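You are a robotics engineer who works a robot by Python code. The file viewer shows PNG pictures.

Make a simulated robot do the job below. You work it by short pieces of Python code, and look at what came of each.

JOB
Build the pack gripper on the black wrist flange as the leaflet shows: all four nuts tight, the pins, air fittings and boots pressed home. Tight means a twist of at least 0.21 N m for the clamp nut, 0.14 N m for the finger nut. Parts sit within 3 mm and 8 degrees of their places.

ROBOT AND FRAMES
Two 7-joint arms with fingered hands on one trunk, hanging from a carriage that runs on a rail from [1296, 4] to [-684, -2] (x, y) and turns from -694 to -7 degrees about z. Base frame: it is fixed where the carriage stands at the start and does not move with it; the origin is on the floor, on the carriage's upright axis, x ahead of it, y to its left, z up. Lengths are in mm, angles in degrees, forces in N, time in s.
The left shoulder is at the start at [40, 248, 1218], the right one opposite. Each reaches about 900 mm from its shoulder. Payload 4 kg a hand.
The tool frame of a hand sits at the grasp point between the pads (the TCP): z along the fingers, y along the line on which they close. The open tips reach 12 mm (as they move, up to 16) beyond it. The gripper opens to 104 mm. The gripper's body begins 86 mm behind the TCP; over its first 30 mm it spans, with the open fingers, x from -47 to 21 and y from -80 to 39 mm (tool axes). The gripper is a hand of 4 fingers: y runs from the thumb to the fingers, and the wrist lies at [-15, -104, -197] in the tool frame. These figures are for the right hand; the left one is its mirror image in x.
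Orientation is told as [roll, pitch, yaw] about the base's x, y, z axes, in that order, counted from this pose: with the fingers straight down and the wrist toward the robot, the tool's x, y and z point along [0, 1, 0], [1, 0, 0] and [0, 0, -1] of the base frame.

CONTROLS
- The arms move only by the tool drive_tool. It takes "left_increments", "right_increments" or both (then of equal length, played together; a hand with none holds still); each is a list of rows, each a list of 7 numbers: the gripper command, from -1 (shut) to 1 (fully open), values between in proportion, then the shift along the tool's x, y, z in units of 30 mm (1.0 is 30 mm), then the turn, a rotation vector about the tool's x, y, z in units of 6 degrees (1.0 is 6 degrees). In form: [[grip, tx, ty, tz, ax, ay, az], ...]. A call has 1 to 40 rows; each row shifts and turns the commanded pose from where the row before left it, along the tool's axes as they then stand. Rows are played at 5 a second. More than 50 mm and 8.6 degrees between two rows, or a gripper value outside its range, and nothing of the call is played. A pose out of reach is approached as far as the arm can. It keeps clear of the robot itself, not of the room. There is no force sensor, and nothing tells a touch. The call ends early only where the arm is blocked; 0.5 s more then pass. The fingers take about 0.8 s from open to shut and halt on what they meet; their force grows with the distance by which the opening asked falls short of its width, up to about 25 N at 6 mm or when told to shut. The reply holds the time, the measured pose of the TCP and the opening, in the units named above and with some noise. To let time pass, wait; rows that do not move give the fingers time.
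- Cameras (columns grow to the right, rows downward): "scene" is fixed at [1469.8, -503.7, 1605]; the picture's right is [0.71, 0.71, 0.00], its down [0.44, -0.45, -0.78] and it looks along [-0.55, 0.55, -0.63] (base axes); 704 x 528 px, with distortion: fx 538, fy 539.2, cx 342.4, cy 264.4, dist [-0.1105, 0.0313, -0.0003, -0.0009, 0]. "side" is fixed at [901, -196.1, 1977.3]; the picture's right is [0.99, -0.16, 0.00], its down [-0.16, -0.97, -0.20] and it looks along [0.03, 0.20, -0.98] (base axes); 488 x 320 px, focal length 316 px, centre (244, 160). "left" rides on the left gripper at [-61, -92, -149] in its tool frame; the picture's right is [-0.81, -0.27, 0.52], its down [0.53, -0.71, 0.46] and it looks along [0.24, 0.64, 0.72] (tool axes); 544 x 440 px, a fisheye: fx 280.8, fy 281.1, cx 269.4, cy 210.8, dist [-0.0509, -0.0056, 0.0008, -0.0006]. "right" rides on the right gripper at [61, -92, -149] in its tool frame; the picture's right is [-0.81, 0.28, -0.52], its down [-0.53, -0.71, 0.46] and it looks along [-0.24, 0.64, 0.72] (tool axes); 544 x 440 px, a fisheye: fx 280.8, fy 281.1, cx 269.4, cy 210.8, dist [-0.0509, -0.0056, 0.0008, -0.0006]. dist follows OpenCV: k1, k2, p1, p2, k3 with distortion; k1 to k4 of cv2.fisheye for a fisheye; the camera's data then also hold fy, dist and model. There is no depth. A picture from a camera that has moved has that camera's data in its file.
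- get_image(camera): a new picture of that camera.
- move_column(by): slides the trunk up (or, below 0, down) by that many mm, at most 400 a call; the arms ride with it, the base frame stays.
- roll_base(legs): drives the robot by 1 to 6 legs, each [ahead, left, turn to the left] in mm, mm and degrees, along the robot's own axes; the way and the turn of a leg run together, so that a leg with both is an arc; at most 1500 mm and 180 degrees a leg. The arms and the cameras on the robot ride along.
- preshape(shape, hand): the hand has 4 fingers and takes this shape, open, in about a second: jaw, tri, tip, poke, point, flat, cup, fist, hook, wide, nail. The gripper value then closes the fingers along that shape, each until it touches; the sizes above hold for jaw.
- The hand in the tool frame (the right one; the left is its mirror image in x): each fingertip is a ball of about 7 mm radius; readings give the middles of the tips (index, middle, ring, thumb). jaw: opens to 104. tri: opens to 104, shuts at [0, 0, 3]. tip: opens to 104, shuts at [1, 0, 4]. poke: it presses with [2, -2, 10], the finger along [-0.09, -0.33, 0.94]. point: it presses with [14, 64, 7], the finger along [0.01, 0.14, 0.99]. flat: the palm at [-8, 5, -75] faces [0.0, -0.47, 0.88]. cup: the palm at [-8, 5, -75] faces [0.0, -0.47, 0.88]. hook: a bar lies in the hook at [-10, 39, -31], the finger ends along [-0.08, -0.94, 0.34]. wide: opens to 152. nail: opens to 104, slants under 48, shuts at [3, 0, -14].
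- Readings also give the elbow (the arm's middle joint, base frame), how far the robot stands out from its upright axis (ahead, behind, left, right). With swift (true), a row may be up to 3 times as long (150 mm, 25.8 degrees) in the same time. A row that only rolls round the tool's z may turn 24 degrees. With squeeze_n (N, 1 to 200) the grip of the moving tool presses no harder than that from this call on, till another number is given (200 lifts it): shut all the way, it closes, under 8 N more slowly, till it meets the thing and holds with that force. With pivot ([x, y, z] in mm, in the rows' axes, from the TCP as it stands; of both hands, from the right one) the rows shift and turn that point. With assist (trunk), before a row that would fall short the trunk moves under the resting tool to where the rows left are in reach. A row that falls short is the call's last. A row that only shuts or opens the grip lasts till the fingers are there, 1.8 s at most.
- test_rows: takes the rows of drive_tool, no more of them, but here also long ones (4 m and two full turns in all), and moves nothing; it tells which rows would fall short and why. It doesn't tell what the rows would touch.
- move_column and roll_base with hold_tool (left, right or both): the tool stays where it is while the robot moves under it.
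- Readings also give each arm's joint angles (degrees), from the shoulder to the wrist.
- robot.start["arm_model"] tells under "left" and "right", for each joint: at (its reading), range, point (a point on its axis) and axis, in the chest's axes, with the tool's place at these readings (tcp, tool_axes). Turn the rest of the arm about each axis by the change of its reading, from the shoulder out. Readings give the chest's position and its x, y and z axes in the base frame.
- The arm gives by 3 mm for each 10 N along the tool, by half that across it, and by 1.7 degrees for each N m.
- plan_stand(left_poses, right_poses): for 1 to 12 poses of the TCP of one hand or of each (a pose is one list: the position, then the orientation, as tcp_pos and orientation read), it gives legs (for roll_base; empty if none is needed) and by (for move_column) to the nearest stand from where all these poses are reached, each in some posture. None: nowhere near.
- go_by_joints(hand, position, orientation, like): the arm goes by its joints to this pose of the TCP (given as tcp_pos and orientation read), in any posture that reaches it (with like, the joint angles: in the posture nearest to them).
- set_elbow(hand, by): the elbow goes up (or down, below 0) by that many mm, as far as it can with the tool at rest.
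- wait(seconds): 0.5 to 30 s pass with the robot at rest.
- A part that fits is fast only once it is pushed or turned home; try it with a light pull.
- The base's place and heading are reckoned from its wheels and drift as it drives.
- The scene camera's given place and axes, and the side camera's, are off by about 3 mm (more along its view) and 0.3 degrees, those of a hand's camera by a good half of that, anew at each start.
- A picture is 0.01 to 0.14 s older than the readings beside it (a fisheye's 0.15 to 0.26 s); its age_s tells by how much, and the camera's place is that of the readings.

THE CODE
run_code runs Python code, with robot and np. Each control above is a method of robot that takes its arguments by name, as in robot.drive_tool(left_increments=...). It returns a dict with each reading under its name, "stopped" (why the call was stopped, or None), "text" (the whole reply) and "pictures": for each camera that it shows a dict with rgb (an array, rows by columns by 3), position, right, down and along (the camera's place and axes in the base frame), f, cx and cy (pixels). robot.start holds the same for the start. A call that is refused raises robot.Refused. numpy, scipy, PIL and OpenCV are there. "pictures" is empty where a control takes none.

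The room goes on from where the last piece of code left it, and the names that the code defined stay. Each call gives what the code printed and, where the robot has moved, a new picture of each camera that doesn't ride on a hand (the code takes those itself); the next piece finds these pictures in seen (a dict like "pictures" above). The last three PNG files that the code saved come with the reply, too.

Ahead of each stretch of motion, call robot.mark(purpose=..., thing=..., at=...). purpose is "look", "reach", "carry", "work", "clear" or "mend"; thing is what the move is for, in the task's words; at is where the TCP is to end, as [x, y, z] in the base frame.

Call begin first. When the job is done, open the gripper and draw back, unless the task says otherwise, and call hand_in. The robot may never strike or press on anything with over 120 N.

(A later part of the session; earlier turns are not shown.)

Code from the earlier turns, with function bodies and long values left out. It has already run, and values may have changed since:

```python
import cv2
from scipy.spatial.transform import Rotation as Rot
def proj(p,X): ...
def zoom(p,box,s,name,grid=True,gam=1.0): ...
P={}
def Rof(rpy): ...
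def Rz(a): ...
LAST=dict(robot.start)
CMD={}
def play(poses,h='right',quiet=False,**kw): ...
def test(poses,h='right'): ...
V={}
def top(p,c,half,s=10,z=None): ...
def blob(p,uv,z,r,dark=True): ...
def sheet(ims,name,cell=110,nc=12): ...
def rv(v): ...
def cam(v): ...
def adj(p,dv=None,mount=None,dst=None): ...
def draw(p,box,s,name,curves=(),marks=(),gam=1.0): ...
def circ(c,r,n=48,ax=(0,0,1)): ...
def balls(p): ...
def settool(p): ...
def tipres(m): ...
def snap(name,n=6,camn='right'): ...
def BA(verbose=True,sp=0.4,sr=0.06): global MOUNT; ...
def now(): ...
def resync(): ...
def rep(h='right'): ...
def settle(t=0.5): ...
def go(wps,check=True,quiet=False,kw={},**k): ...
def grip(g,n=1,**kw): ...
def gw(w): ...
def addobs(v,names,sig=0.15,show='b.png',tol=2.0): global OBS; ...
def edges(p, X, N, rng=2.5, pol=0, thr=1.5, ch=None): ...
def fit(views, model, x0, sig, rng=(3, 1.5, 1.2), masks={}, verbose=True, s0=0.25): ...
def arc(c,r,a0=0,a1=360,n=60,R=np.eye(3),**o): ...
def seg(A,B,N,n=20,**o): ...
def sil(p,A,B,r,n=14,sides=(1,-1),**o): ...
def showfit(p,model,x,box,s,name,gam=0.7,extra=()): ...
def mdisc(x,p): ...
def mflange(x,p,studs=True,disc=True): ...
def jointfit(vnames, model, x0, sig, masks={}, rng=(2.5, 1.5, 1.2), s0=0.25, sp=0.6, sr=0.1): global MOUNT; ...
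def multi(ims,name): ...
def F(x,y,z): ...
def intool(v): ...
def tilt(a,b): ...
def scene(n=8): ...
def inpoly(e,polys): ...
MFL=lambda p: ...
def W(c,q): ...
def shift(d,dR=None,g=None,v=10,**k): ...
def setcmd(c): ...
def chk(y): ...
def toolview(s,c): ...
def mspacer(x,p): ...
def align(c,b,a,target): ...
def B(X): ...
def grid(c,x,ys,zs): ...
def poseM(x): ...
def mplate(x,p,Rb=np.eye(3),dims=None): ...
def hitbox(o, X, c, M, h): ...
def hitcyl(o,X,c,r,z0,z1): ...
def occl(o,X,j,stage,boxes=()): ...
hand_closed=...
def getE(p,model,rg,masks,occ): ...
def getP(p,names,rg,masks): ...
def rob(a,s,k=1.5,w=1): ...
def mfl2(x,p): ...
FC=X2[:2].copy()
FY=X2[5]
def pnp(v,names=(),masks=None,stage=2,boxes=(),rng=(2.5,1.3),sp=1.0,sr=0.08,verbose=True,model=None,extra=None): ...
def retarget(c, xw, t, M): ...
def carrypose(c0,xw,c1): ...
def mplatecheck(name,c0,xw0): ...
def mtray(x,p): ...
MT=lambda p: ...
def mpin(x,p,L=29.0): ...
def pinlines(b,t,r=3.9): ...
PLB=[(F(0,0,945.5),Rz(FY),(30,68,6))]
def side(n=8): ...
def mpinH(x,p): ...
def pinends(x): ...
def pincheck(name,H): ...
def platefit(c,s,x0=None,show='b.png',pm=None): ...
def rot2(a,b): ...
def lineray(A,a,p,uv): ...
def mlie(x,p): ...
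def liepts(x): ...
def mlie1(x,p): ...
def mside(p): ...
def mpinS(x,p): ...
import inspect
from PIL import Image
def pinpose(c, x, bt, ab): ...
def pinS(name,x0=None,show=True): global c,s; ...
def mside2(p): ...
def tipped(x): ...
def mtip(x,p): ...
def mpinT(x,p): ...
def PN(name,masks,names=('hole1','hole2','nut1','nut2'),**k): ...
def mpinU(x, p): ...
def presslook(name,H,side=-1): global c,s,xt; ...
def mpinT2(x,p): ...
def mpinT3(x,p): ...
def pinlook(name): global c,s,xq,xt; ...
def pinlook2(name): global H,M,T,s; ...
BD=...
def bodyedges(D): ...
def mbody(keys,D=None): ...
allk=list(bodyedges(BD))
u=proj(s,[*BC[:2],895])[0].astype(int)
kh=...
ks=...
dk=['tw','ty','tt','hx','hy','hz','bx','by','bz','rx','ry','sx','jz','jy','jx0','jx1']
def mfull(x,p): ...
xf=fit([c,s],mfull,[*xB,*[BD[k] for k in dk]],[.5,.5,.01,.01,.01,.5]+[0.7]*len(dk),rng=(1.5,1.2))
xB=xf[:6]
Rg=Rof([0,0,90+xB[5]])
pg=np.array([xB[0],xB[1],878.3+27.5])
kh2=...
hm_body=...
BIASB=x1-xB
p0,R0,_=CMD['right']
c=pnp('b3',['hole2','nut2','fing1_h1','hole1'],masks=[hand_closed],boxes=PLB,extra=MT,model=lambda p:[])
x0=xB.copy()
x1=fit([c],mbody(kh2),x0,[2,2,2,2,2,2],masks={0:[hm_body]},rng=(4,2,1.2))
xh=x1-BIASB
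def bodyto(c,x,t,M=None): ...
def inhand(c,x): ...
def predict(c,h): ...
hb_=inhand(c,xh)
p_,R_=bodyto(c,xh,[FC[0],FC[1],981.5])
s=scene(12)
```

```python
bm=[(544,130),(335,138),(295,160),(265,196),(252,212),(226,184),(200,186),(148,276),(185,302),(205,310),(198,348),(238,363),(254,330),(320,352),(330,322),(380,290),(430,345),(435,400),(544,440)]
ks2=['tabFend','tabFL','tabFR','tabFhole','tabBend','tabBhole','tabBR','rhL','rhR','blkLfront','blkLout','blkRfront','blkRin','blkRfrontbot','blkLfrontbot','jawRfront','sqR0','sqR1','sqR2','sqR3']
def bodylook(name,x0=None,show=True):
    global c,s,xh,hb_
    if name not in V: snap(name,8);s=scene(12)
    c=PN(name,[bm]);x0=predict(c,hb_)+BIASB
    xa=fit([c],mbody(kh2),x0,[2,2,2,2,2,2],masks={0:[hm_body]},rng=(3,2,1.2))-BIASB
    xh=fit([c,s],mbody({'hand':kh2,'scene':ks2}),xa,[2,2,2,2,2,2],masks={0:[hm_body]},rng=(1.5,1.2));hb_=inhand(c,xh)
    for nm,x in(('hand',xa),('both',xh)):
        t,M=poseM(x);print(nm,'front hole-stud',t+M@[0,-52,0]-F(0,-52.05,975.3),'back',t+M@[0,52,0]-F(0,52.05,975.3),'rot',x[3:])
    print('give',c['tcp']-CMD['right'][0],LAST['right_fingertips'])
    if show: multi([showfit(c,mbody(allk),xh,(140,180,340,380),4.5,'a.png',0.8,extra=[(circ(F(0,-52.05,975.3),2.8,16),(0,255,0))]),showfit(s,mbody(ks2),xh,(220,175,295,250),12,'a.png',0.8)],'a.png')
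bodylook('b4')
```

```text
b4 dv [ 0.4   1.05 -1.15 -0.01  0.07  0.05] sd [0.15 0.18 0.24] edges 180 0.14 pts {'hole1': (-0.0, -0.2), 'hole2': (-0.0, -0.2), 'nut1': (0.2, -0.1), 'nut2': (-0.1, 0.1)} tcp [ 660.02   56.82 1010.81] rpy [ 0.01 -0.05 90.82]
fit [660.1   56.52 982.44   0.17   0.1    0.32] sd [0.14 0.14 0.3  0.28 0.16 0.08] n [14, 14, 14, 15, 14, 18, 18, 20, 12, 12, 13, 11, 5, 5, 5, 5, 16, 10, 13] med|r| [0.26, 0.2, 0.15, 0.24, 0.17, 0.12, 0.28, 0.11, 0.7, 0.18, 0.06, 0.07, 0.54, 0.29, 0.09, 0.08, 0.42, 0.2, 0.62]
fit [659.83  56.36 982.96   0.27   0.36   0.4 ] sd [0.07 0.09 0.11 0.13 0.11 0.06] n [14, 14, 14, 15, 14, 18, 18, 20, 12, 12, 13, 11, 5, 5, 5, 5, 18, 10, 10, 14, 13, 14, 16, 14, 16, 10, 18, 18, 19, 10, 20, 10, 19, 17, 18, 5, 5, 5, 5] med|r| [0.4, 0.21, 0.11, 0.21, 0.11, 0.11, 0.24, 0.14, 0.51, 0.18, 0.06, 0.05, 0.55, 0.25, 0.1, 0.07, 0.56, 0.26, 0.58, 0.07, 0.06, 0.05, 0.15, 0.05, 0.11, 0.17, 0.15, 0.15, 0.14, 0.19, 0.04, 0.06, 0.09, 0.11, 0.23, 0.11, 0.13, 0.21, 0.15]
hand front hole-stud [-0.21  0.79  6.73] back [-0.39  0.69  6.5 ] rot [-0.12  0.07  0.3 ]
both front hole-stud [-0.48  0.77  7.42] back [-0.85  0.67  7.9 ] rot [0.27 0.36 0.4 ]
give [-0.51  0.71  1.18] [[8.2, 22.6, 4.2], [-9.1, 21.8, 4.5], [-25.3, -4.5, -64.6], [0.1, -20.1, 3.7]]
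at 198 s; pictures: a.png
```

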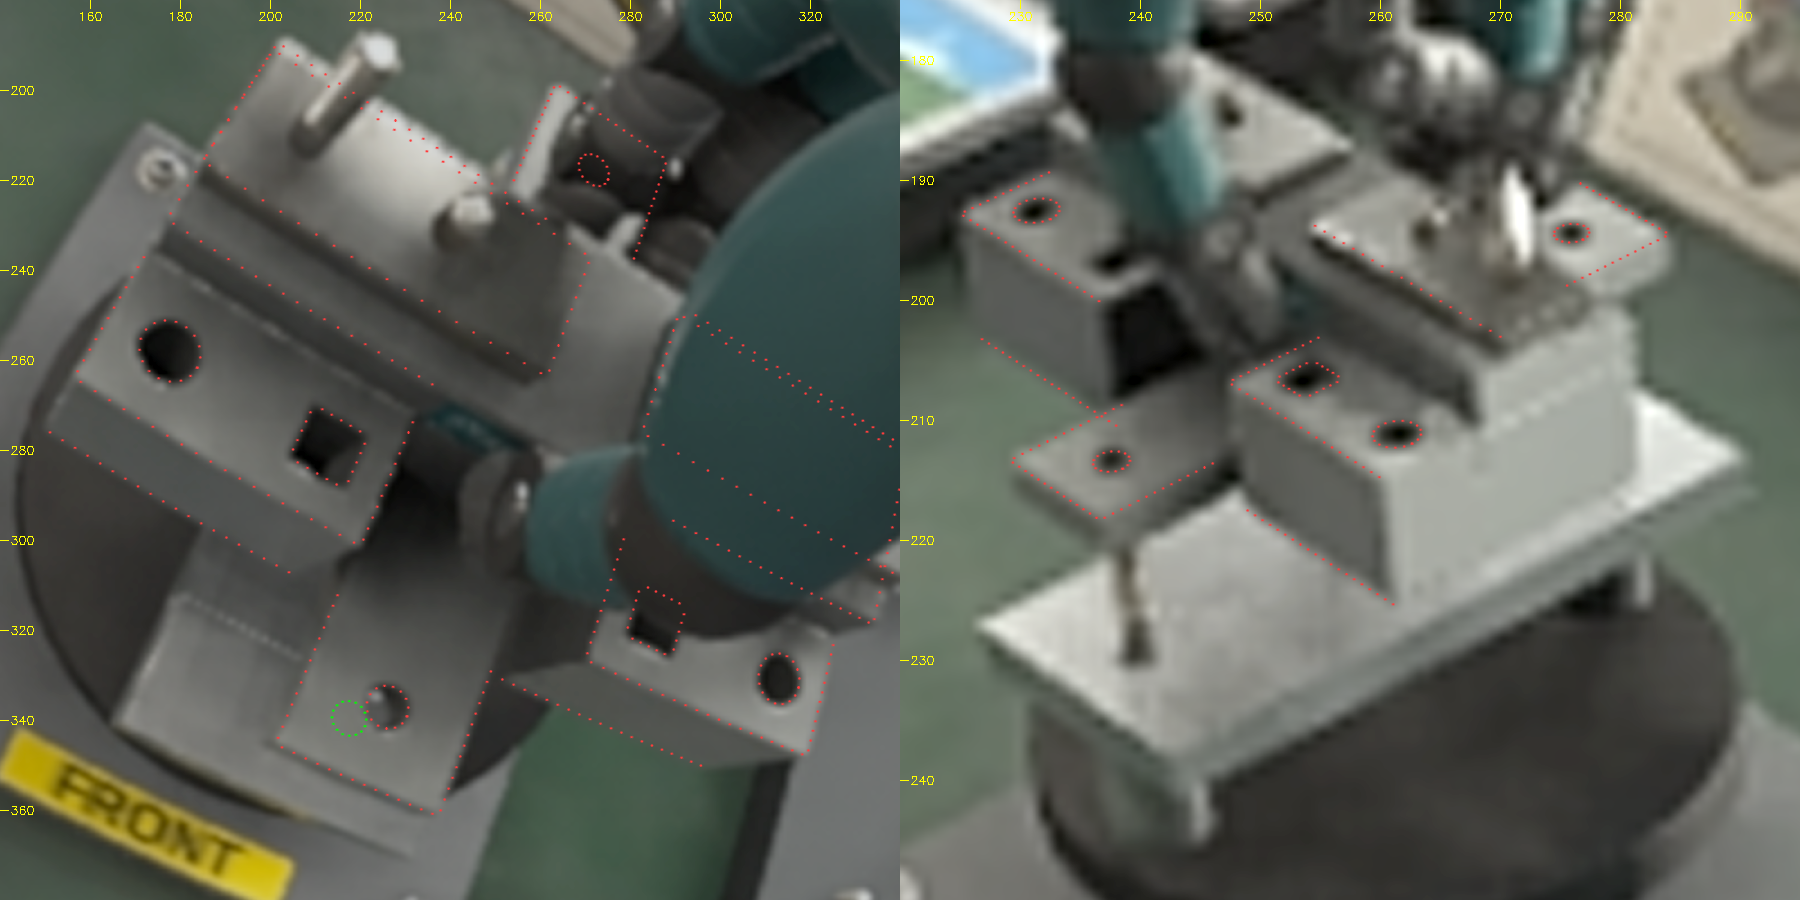

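```python
setcmd(c)
p_,R_=bodyto(c,(xh+np.array([660.19,56.39,981.91,-.12,.07,.3]))/2,[660.55,55.75,977.0])
go([(p_,R_,-1)],v=3,quiet=True);settle();bodylook('b5')
```

```text
b5 dv [-0.75 -0.31 -0.44 -0.05  0.07  0.09] sd [0.14 0.17 0.24] edges 182 0.15 pts {'hole1': (0.0, -0.1), 'hole2': (0.0, -0.1), 'nut1': (0.2, -0.0), 'nut2': (-0.1, -0.0)} tcp [ 660.47   55.54 1004.74] rpy [-0.02 -0.13 90.83]
fit [660.65  55.17 976.09  -0.07   0.04   0.31] sd [0.14 0.14 0.3  0.29 0.16 0.08] n [14, 14, 14, 16, 14, 18, 18, 20, 11, 12, 13, 11, 5, 5, 5, 5, 15, 10, 12] med|r| [0.31, 0.21, 0.37, 0.18, 0.13, 0.12, 0.26, 0.1, 0.91, 0.17, 0.05, 0.1, 0.56, 0.25, 0.06, 0.18, 0.33, 0.21, 0.42]
fit [660.2   55.03 977.07   0.26   0.45   0.43] sd [0.07 0.09 0.11 0.13 0.11 0.06] n [14, 14, 14, 16, 14, 18, 18, 20, 12, 12, 13, 11, 5, 5, 5, 5, 16, 10, 10, 14, 13, 14, 16, 14, 16, 11, 18, 18, 19, 12, 17, 12, 18, 17, 20, 5, 5, 5, 5] med|r| [0.43, 0.22, 0.38, 0.17, 0.11, 0.17, 0.22, 0.1, 0.58, 0.22, 0.07, 0.21, 0.63, 0.17, 0.19, 0.18, 0.61, 0.37, 0.5, 0.08, 0.05, 0.07, 0.19, 0.05, 0.07, 0.08, 0.14, 0.25, 0.15, 0.16, 0.08, 0.07, 0.13, 0.18, 0.18, 0.14, 0.15, 0.2, 0.1]
hand front hole-stud [ 0.32 -0.55  0.6 ] back [ 0.17 -0.65 -0.07] rot [-0.37  0.02  0.28]
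both front hole-stud [-0.08 -0.57  1.53] back [-0.5  -0.67  2.01] rot [0.26 0.45 0.43]
give [ 0.01 -0.68 -0.63] [[8.2, 22.6, 4.2], [-9.1, 21.8, 4.5], [-25.3, -4.5, -64.6], [0.1, -20.1, 3.7]]
at 199 s; pictures: scene, side, a.png
```

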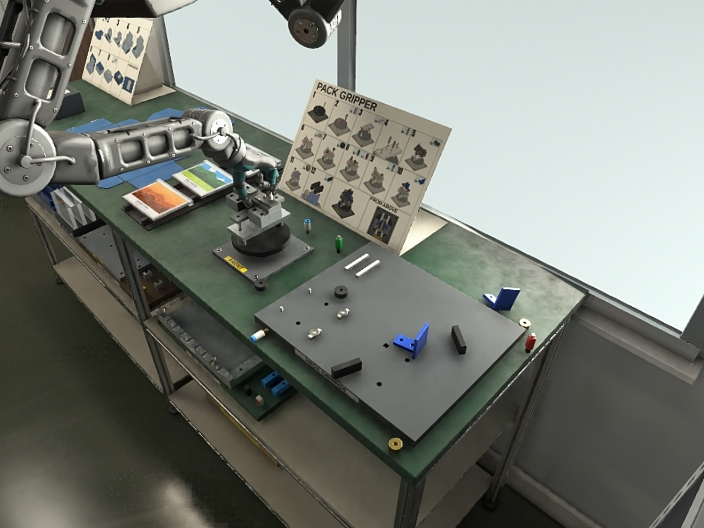

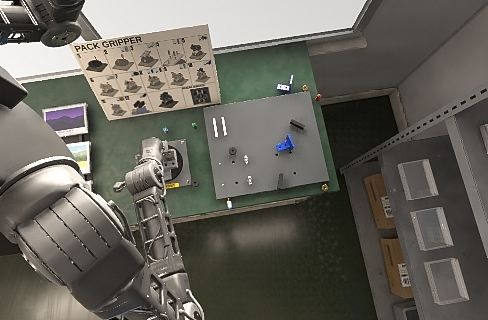

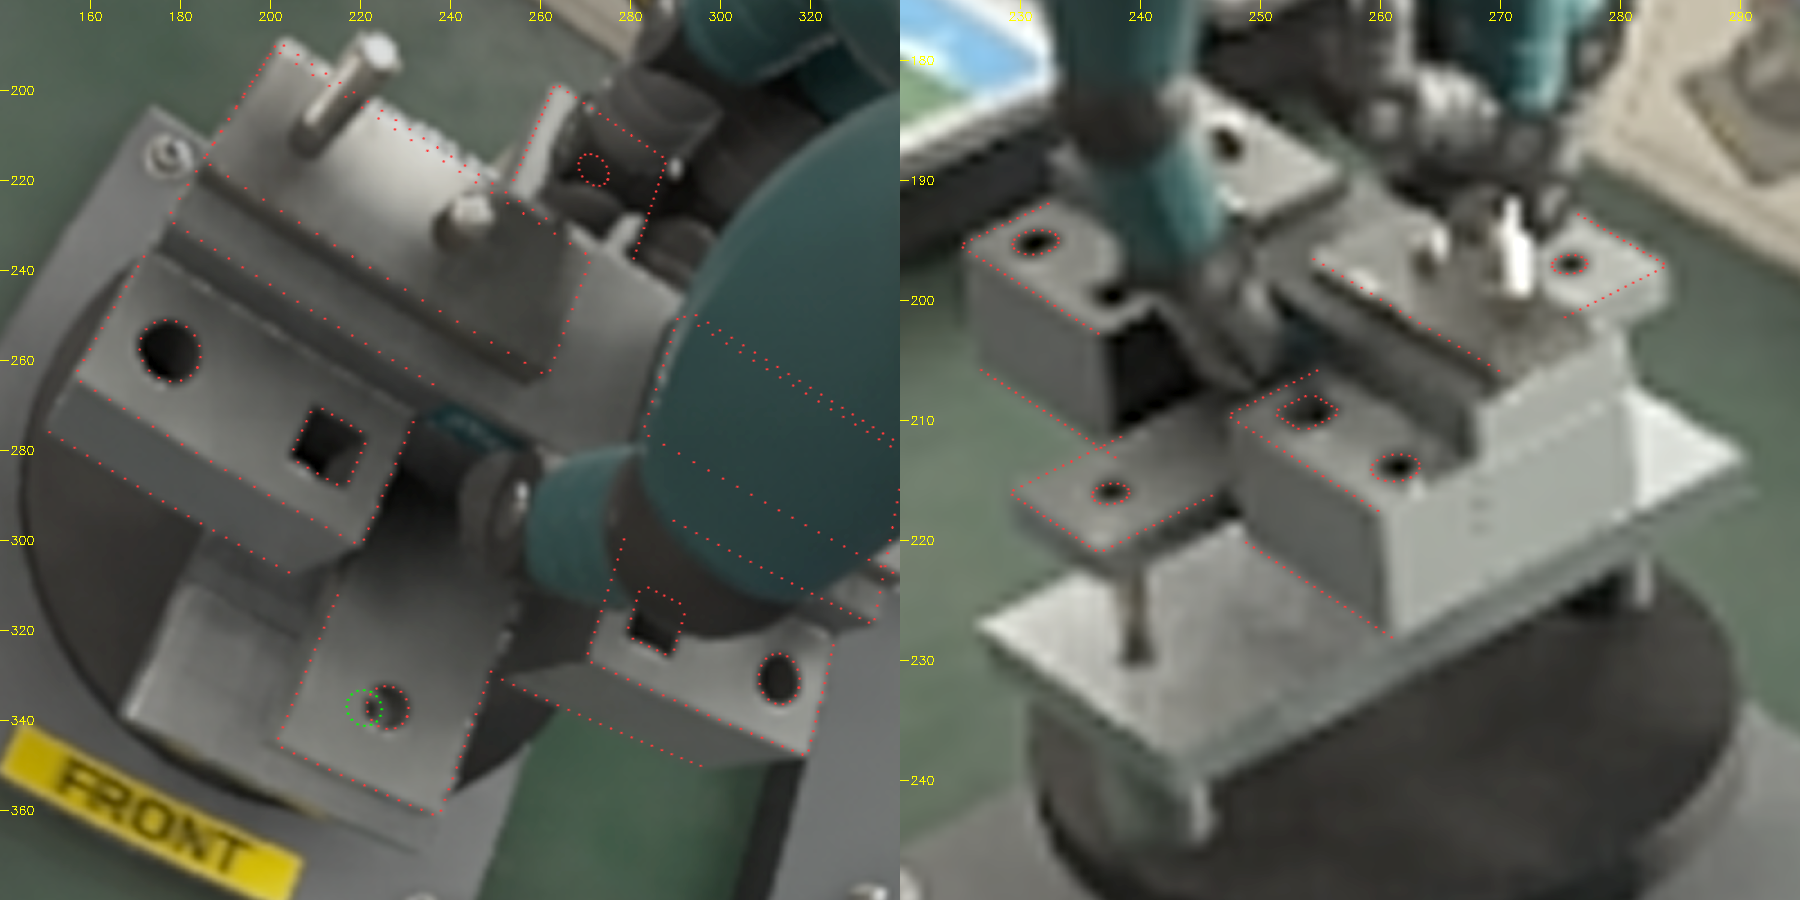

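```python
p0,R0,_=CMD['right'];R0=Rz(-0.15)@R0
play([(p0+[0.2,0.8,0],R0,-1),(p0+[0.2,0.8,-1.5],R0,-1),(p0+[0.2,0.8,-3.5],R0,-1),(p0+[0.2,0.8,-5.5],R0,-1),(p0+[0.2,0.8,-7.5],R0,-1)],quiet=True);settle();bodylook('b6')
```

```text
b6 dv [-0.65  1.06  0.46 -0.    0.06  0.03] sd [0.13 0.16 0.24] edges 182 0.15 pts {'hole1': (-0.0, -0.2), 'hole2': (-0.0, -0.2), 'nut1': (0.2, -0.1), 'nut2': (0.0, 0.1)} tcp [661.08  56.29 997.5 ] rpy [ 0.02  0.01 90.82]
fit [660.76  55.88 969.8    0.39   0.52   0.42] sd [0.14 0.14 0.31 0.28 0.15 0.08] n [14, 14, 14, 16, 14, 18, 18, 20, 12, 12, 13, 12, 5, 5, 5, 5, 18, 10, 11] med|r| [0.3, 0.23, 0.11, 0.18, 0.14, 0.16, 0.14, 0.14, 0.78, 0.16, 0.08, 0.16, 0.63, 0.4, 0.23, 0.11, 0.64, 0.15, 0.81]
fit [660.56  55.71 970.17   0.37   0.71   0.44] sd [0.07 0.09 0.11 0.13 0.11 0.06] n [14, 14, 14, 16, 14, 18, 18, 20, 12, 12, 13, 12, 5, 5, 5, 5, 17, 10, 11, 14, 13, 14, 16, 14, 15, 12, 18, 18, 19, 11, 19, 12, 17, 17, 20, 5, 5, 5, 5] med|r| [0.45, 0.3, 0.1, 0.24, 0.09, 0.25, 0.14, 0.12, 0.56, 0.15, 0.09, 0.13, 0.66, 0.4, 0.3, 0.11, 0.61, 0.18, 0.71, 0.03, 0.09, 0.09, 0.15, 0.11, 0.08, 0.07, 0.16, 0.25, 0.09, 0.06, 0.02, 0.08, 0.29, 0.14, 0.21, 0.15, 0.11, 0.05, 0.1]
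hand front hole-stud [ 0.54  0.16 -6.11] back [ 0.18  0.06 -5.95] rot [0.09 0.5  0.39]
both front hole-stud [ 0.29  0.12 -5.47] back [-0.15  0.01 -4.79] rot [0.37 0.71 0.44]
give [ 0.43 -0.74 -0.37] [[8.2, 22.6, 4.2], [-9.1, 21.8, 4.5], [-25.3, -4.5, -64.6], [0.1, -20.1, 3.7]]
at 201 s; pictures: scene, side, a.png
```

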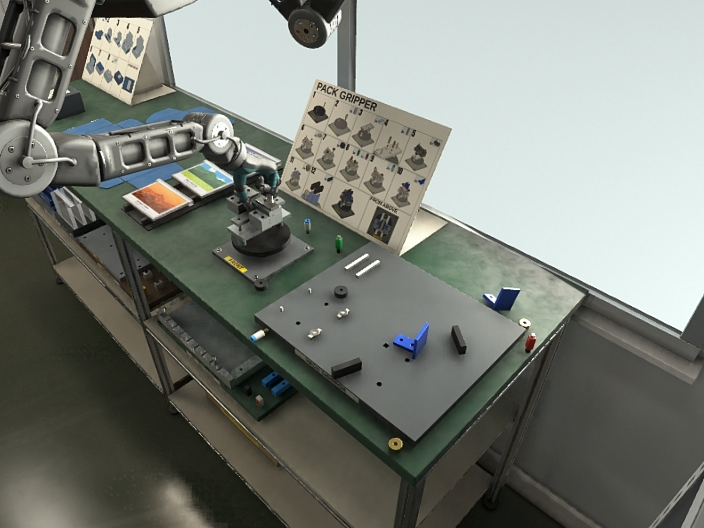

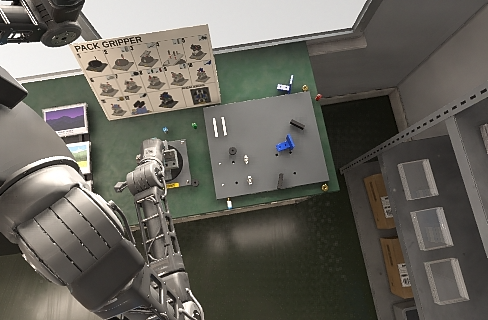

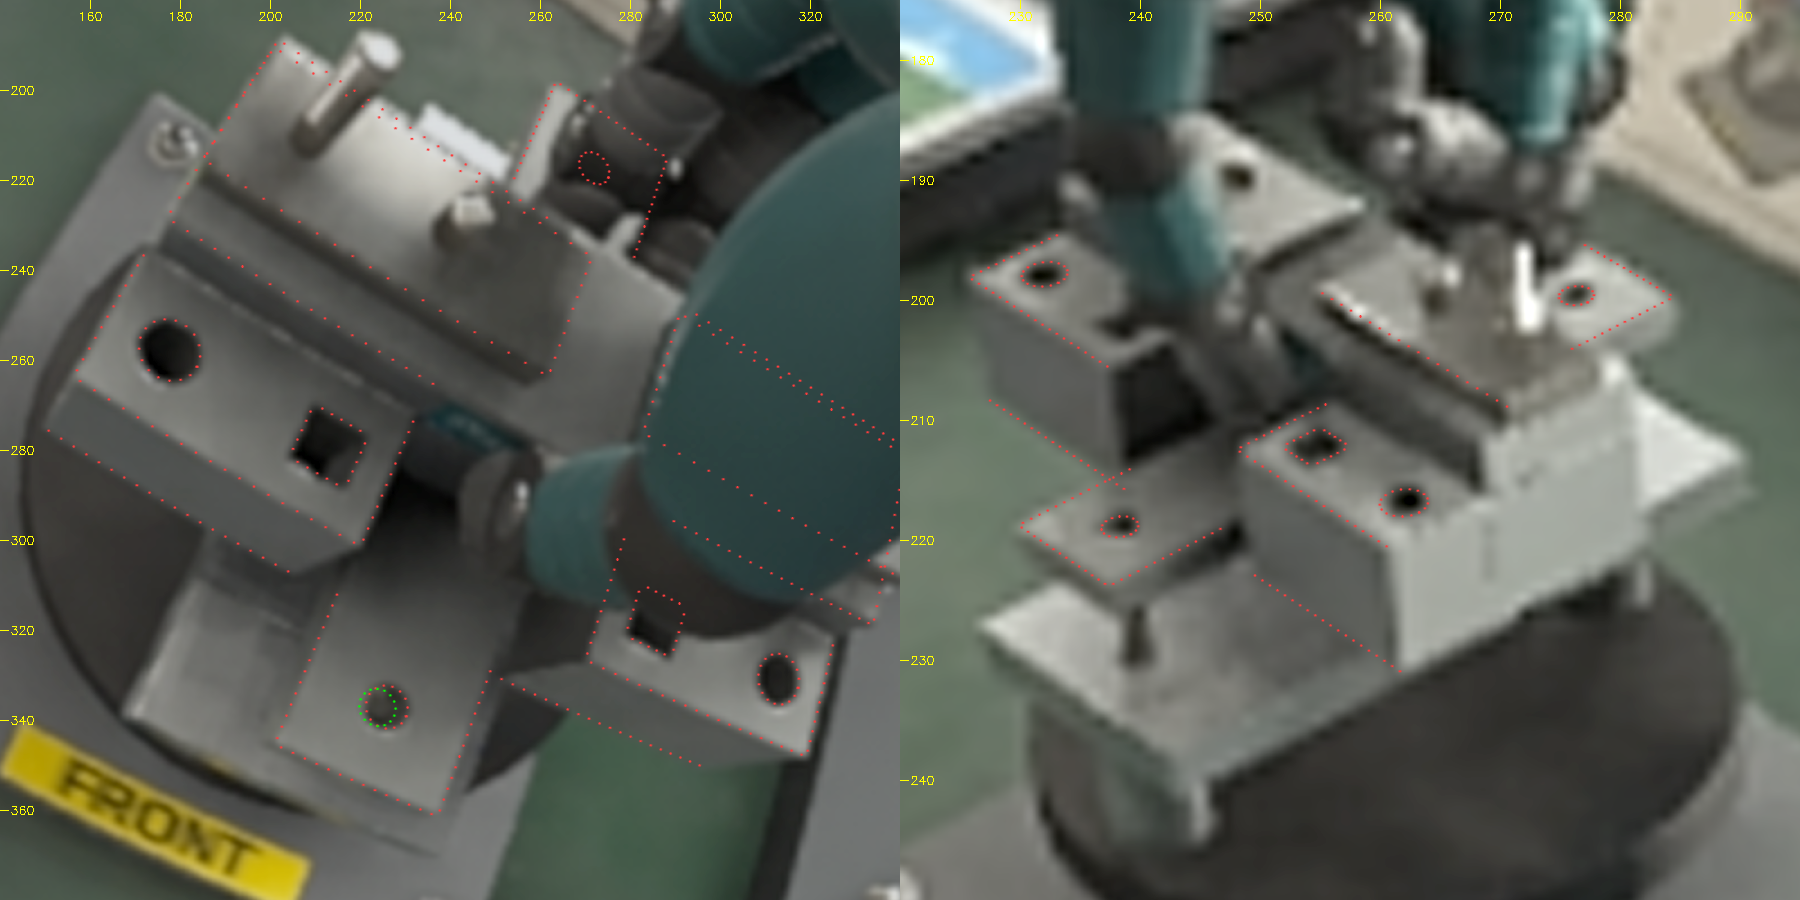

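```python
shift([0,0.1,-9],v=2.5);settle();bodylook('b7')
```

```text
b7 dv [-0.3  -0.17 -0.86 -0.04  0.09  0.09] sd [0.12 0.15 0.22] edges 180 0.13 pts {'hole1': (-0.0, -0.1), 'hole2': (-0.1, -0.2), 'nut1': (0.2, -0.1), 'nut2': (-0.1, 0.1)} tcp [660.83  56.28 988.15] rpy [ 0.01 -0.1  90.83]
fit [660.71  55.73 960.35   0.22   0.21   0.43] sd [0.15 0.17 0.32 0.33 0.16 0.09] n [14, 14, 14, 6, 13, 18, 18, 20, 12, 12, 13, 12, 5, 5, 5, 5, 18, 10, 10] med|r| [0.46, 0.15, 0.15, 0.93, 0.15, 0.14, 0.19, 0.21, 0.65, 0.11, 0.06, 0.12, 0.5, 0.3, 0.27, 0.08, 0.53, 0.23, 0.53]
fit [660.52  55.62 960.64   0.21   0.43   0.48] sd [0.08 0.1  0.13 0.15 0.11 0.06] n [14, 14, 14, 6, 12, 18, 18, 20, 12, 12, 13, 12, 5, 5, 5, 5, 19, 10, 10, 7, 12, 14, 16, 12, 14, 11, 18, 18, 20, 8, 20, 12, 19, 19, 17, 5, 5, 5, 5] med|r| [0.54, 0.17, 0.14, 0.88, 0.09, 0.23, 0.18, 0.17, 0.56, 0.12, 0.08, 0.14, 0.54, 0.24, 0.34, 0.12, 0.61, 0.37, 0.56, 0.17, 0.26, 0.04, 0.87, 0.05, 0.49, 0.14, 0.12, 0.11, 0.08, 0.12, 0.1, 0.22, 0.24, 0.21, 0.16, 0.07, 0.13, 0.04, 0.12]
hand front hole-stud [  0.49   0.01 -15.4 ] back [  0.11  -0.1  -15.55] rot [-0.08  0.19  0.4 ]
both front hole-stud [  0.29   0.03 -14.86] back [ -0.23  -0.07 -14.47] rot [0.21 0.43 0.48]
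give [ 0.17 -0.85 -0.72] [[8.2, 22.6, 4.2], [-9.1, 21.8, 4.5], [-25.3, -4.5, -64.6], [0.1, -20.1, 3.7]]
at 203 s; pictures: scene, side, a.png
```

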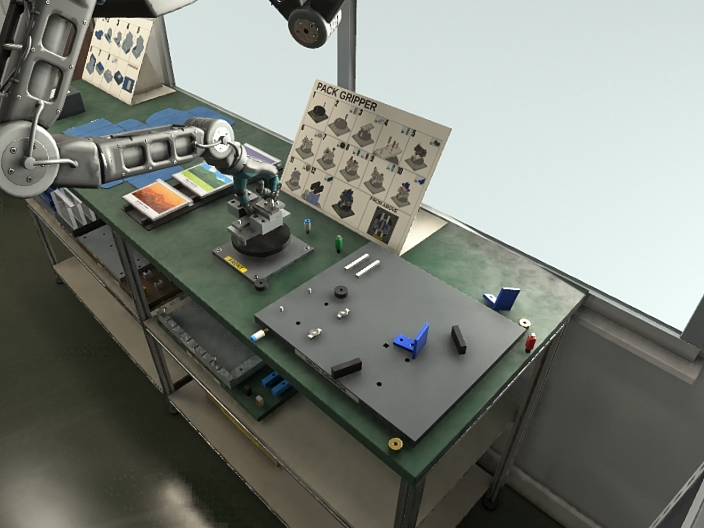

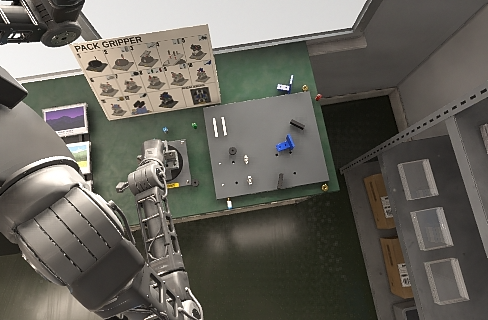

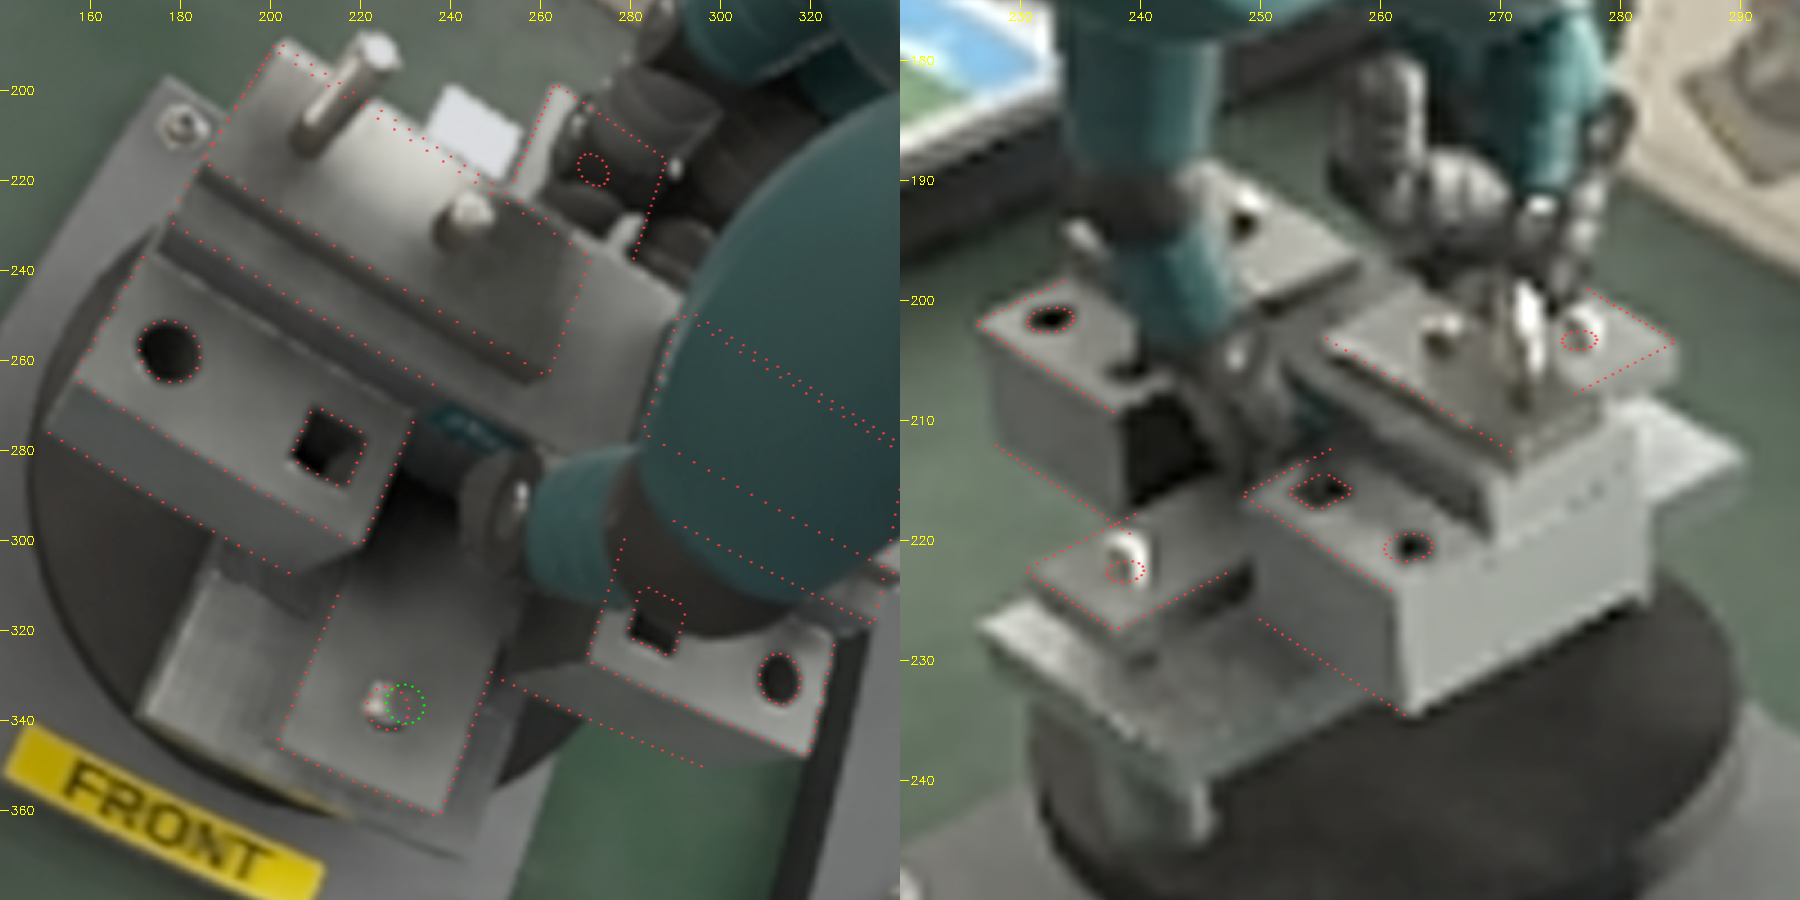

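```python
shift([0,-0.4,-12.3],v=3.5);settle();bodylook('b8')
```

```text
b8 dv [ 0.23  0.03 -1.14 -0.04  0.09  0.03] sd [0.11 0.13 0.22] edges 181 0.16 pts {'hole1': (0.0, -0.1), 'hole2': (-0.1, -0.2), 'nut1': (0.2, -0.1), 'nut2': (-0.1, 0.1)} tcp [661.18  56.35 977.6 ] rpy [-0.27  0.13 90.83]
fit [661.03  55.54 950.16  -0.04  -0.18   0.62] sd [0.14 0.15 0.3  0.29 0.15 0.08] n [14, 14, 13, 7, 13, 18, 18, 20, 12, 12, 13, 12, 5, 5, 5, 5, 19, 10, 8] med|r| [0.45, 0.13, 0.34, 0.7, 0.05, 0.18, 0.09, 0.1, 0.66, 0.09, 0.06, 0.08, 0.21, 0.39, 0.23, 0.11, 0.45, 0.12, 0.63]
fit [660.9   55.59 950.44   0.13  -0.04   0.66] sd [0.08 0.1  0.13 0.15 0.11 0.06] n [14, 14, 13, 7, 13, 18, 18, 20, 12, 12, 13, 12, 5, 5, 5, 5, 20, 10, 9, 11, 1, 14, 15, 12, 8, 14, 18, 18, 17, 5, 19, 12, 19, 14, 17, 5, 5, 5, 5] med|r| [0.4, 0.16, 0.26, 0.79, 0.06, 0.23, 0.11, 0.06, 0.59, 0.11, 0.06, 0.1, 0.28, 0.37, 0.33, 0.12, 0.49, 0.11, 0.72, 0.09, 0.32, 0.05, 0.6, 0.09, 0.6, 0.19, 0.17, 0.1, 0.19, 0.03, 0.08, 0.07, 0.08, 0.24, 0.09, 0.1, 0.08, 0.11, 0.06]
hand front hole-stud [  0.99  -0.18 -25.36] back [  0.27  -0.28 -25.98] rot [-0.34 -0.2   0.59]
both front hole-stud [  0.83  -0.   -24.98] back [ -0.02  -0.11 -24.74] rot [ 0.13 -0.04  0.66]
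give [ 0.52 -0.37  1.03] [[8.2, 22.6, 4.2], [-9.1, 21.8, 4.5], [-25.3, -4.5, -64.6], [0.1, -20.1, 3.7]]
at 205 s; pictures: scene, side, a.png
```

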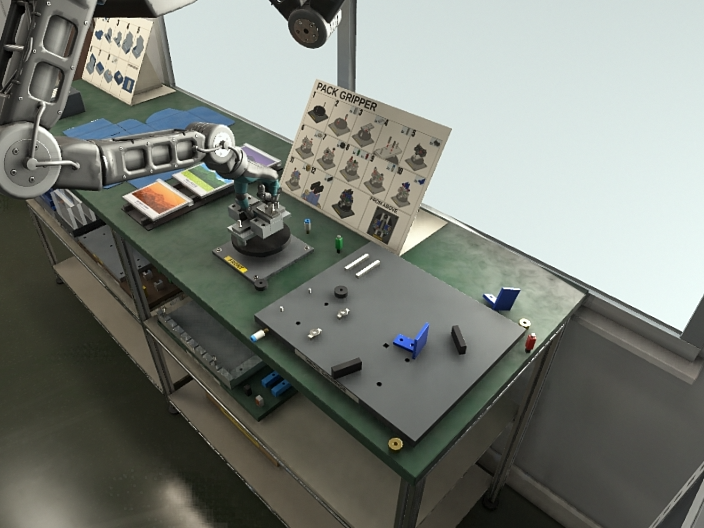

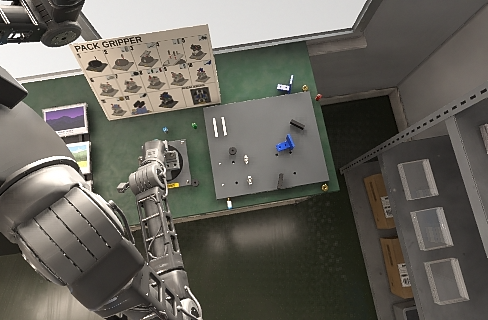

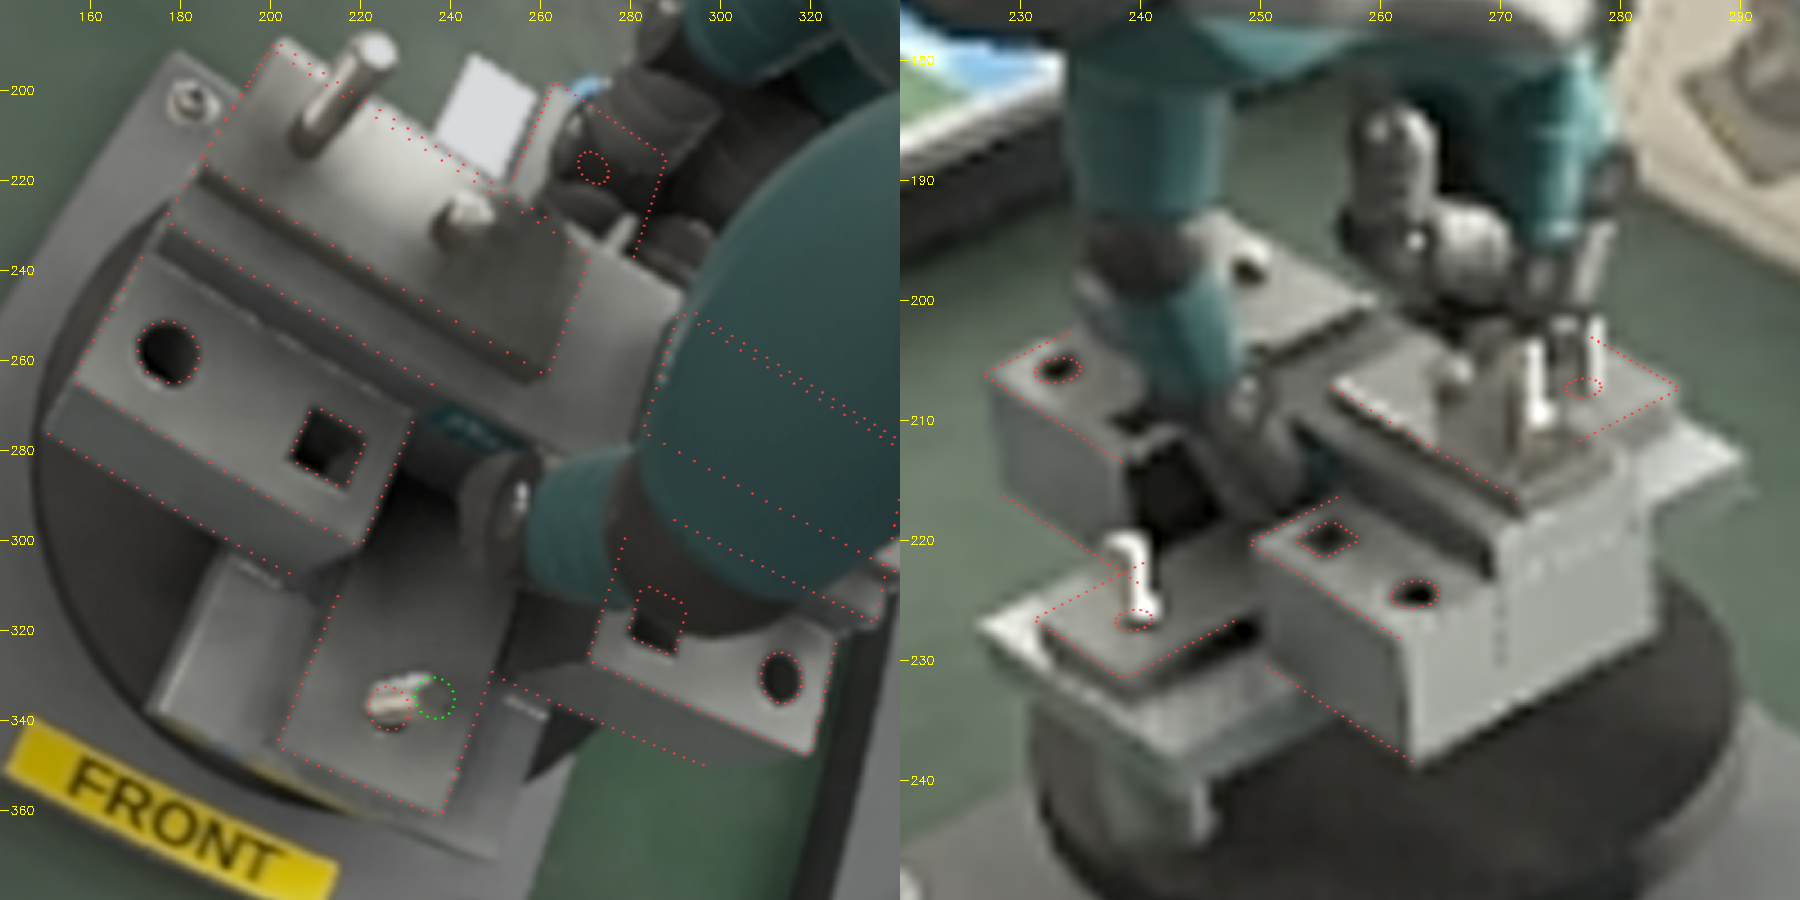

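```python
xBody=xh.copy()
print(P['wash1'],P['wash2'])
def rank(X,n=8):
    out=[]
    for k,v in V.items():
        if 'tcp' not in v: continue
        cc=cam(k);d=X-cc['position'];r=np.linalg.norm(d)
        if d@cc['along']/r<0.35: continue
        u=proj(cc,X)[0]
        if not(10<u[0]<534 and 10<u[1]<430): continue
        if cv2.pointPolygonTest(np.array(hand_closed,np.float32),(float(u[0]),float(u[1])),False)>=0: continue
        out.append((round(r),k,u.round(0),np.round(np.degrees([np.arctan2(-d[1],-d[0]),np.arcsin(-d[2]/r)]))))
    out.sort(key=lambda a:a[0]);return out[:n]
def crops(X,ks,h=22,sc=9,name='a.png',curves=lambda p:[],gam=0.8):
    ims=[]
    for k in ks:
        p=cam(k) if isinstance(k,str) else k;u=proj(p,X)[0].astype(int);im=draw(p,(u[0]-h,u[1]-h,u[0]+h,u[1]+h),sc,name,curves(p),gam=gam)
        if isinstance(k,str): cv2.putText(im,k,(30,50),0,0.7,(0,255,255),2)
        ims.append(im)
    n=4;rows=[np.hstack(ims[i:i+n]+[np.zeros_like(ims[0])]*(n-len(ims[i:i+n]) if len(ims)>n else 0)) for i in range(0,len(ims),n)];Image.fromarray(np.vstack(rows)).save(name)
for nm,f in(('wash1','a.png'),('wash2','b.png')):
    r=rank(P[nm]);print(nm,r);crops(P[nm],[a[1] for a in r],name=f)
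```

```text
[943.44 -44.46 882.13] [942.53  30.53 882.19]
wash1 [(213, 'q6', array([238., 168.]), array([-141.,   45.])), (214, 'q7', array([240., 167.]), array([-141.,   44.])), (237, 'q5', array([222., 193.]), array([-142.,   51.])), (383, 'p1', array([380., 304.]), array([122.,  36.])), (420, 'r8', array([ 69., 365.]), array([-179.,    6.])), (420, 'r8b', array([ 69., 365.]), array([-179.,    6.])), (423, 'r11', array([ 77., 370.]), array([-179.,    3.])), (424, 'r9', array([ 80., 372.]), array([-179.,    5.]))]
wash2 [(175, 'b2', array([101., 405.]), array([101.,  77.])), (180, 'g1', array([ 21., 377.]), array([34., 67.])), (200, 'b3', array([103., 398.]), array([102.,  78.])), (204, 'g2', array([ 32., 373.]), array([34., 70.])), (250, 'b1', array([107., 391.]), array([101.,  80.])), (252, 'R3', array([ 48., 374.]), array([38., 73.])), (252, 'R4', array([ 49., 371.]), array([36., 73.])), (255, 'q6', array([210., 100.]), array([-125.,   36.]))]
at 205 s; pictures: a.png, b.png
```

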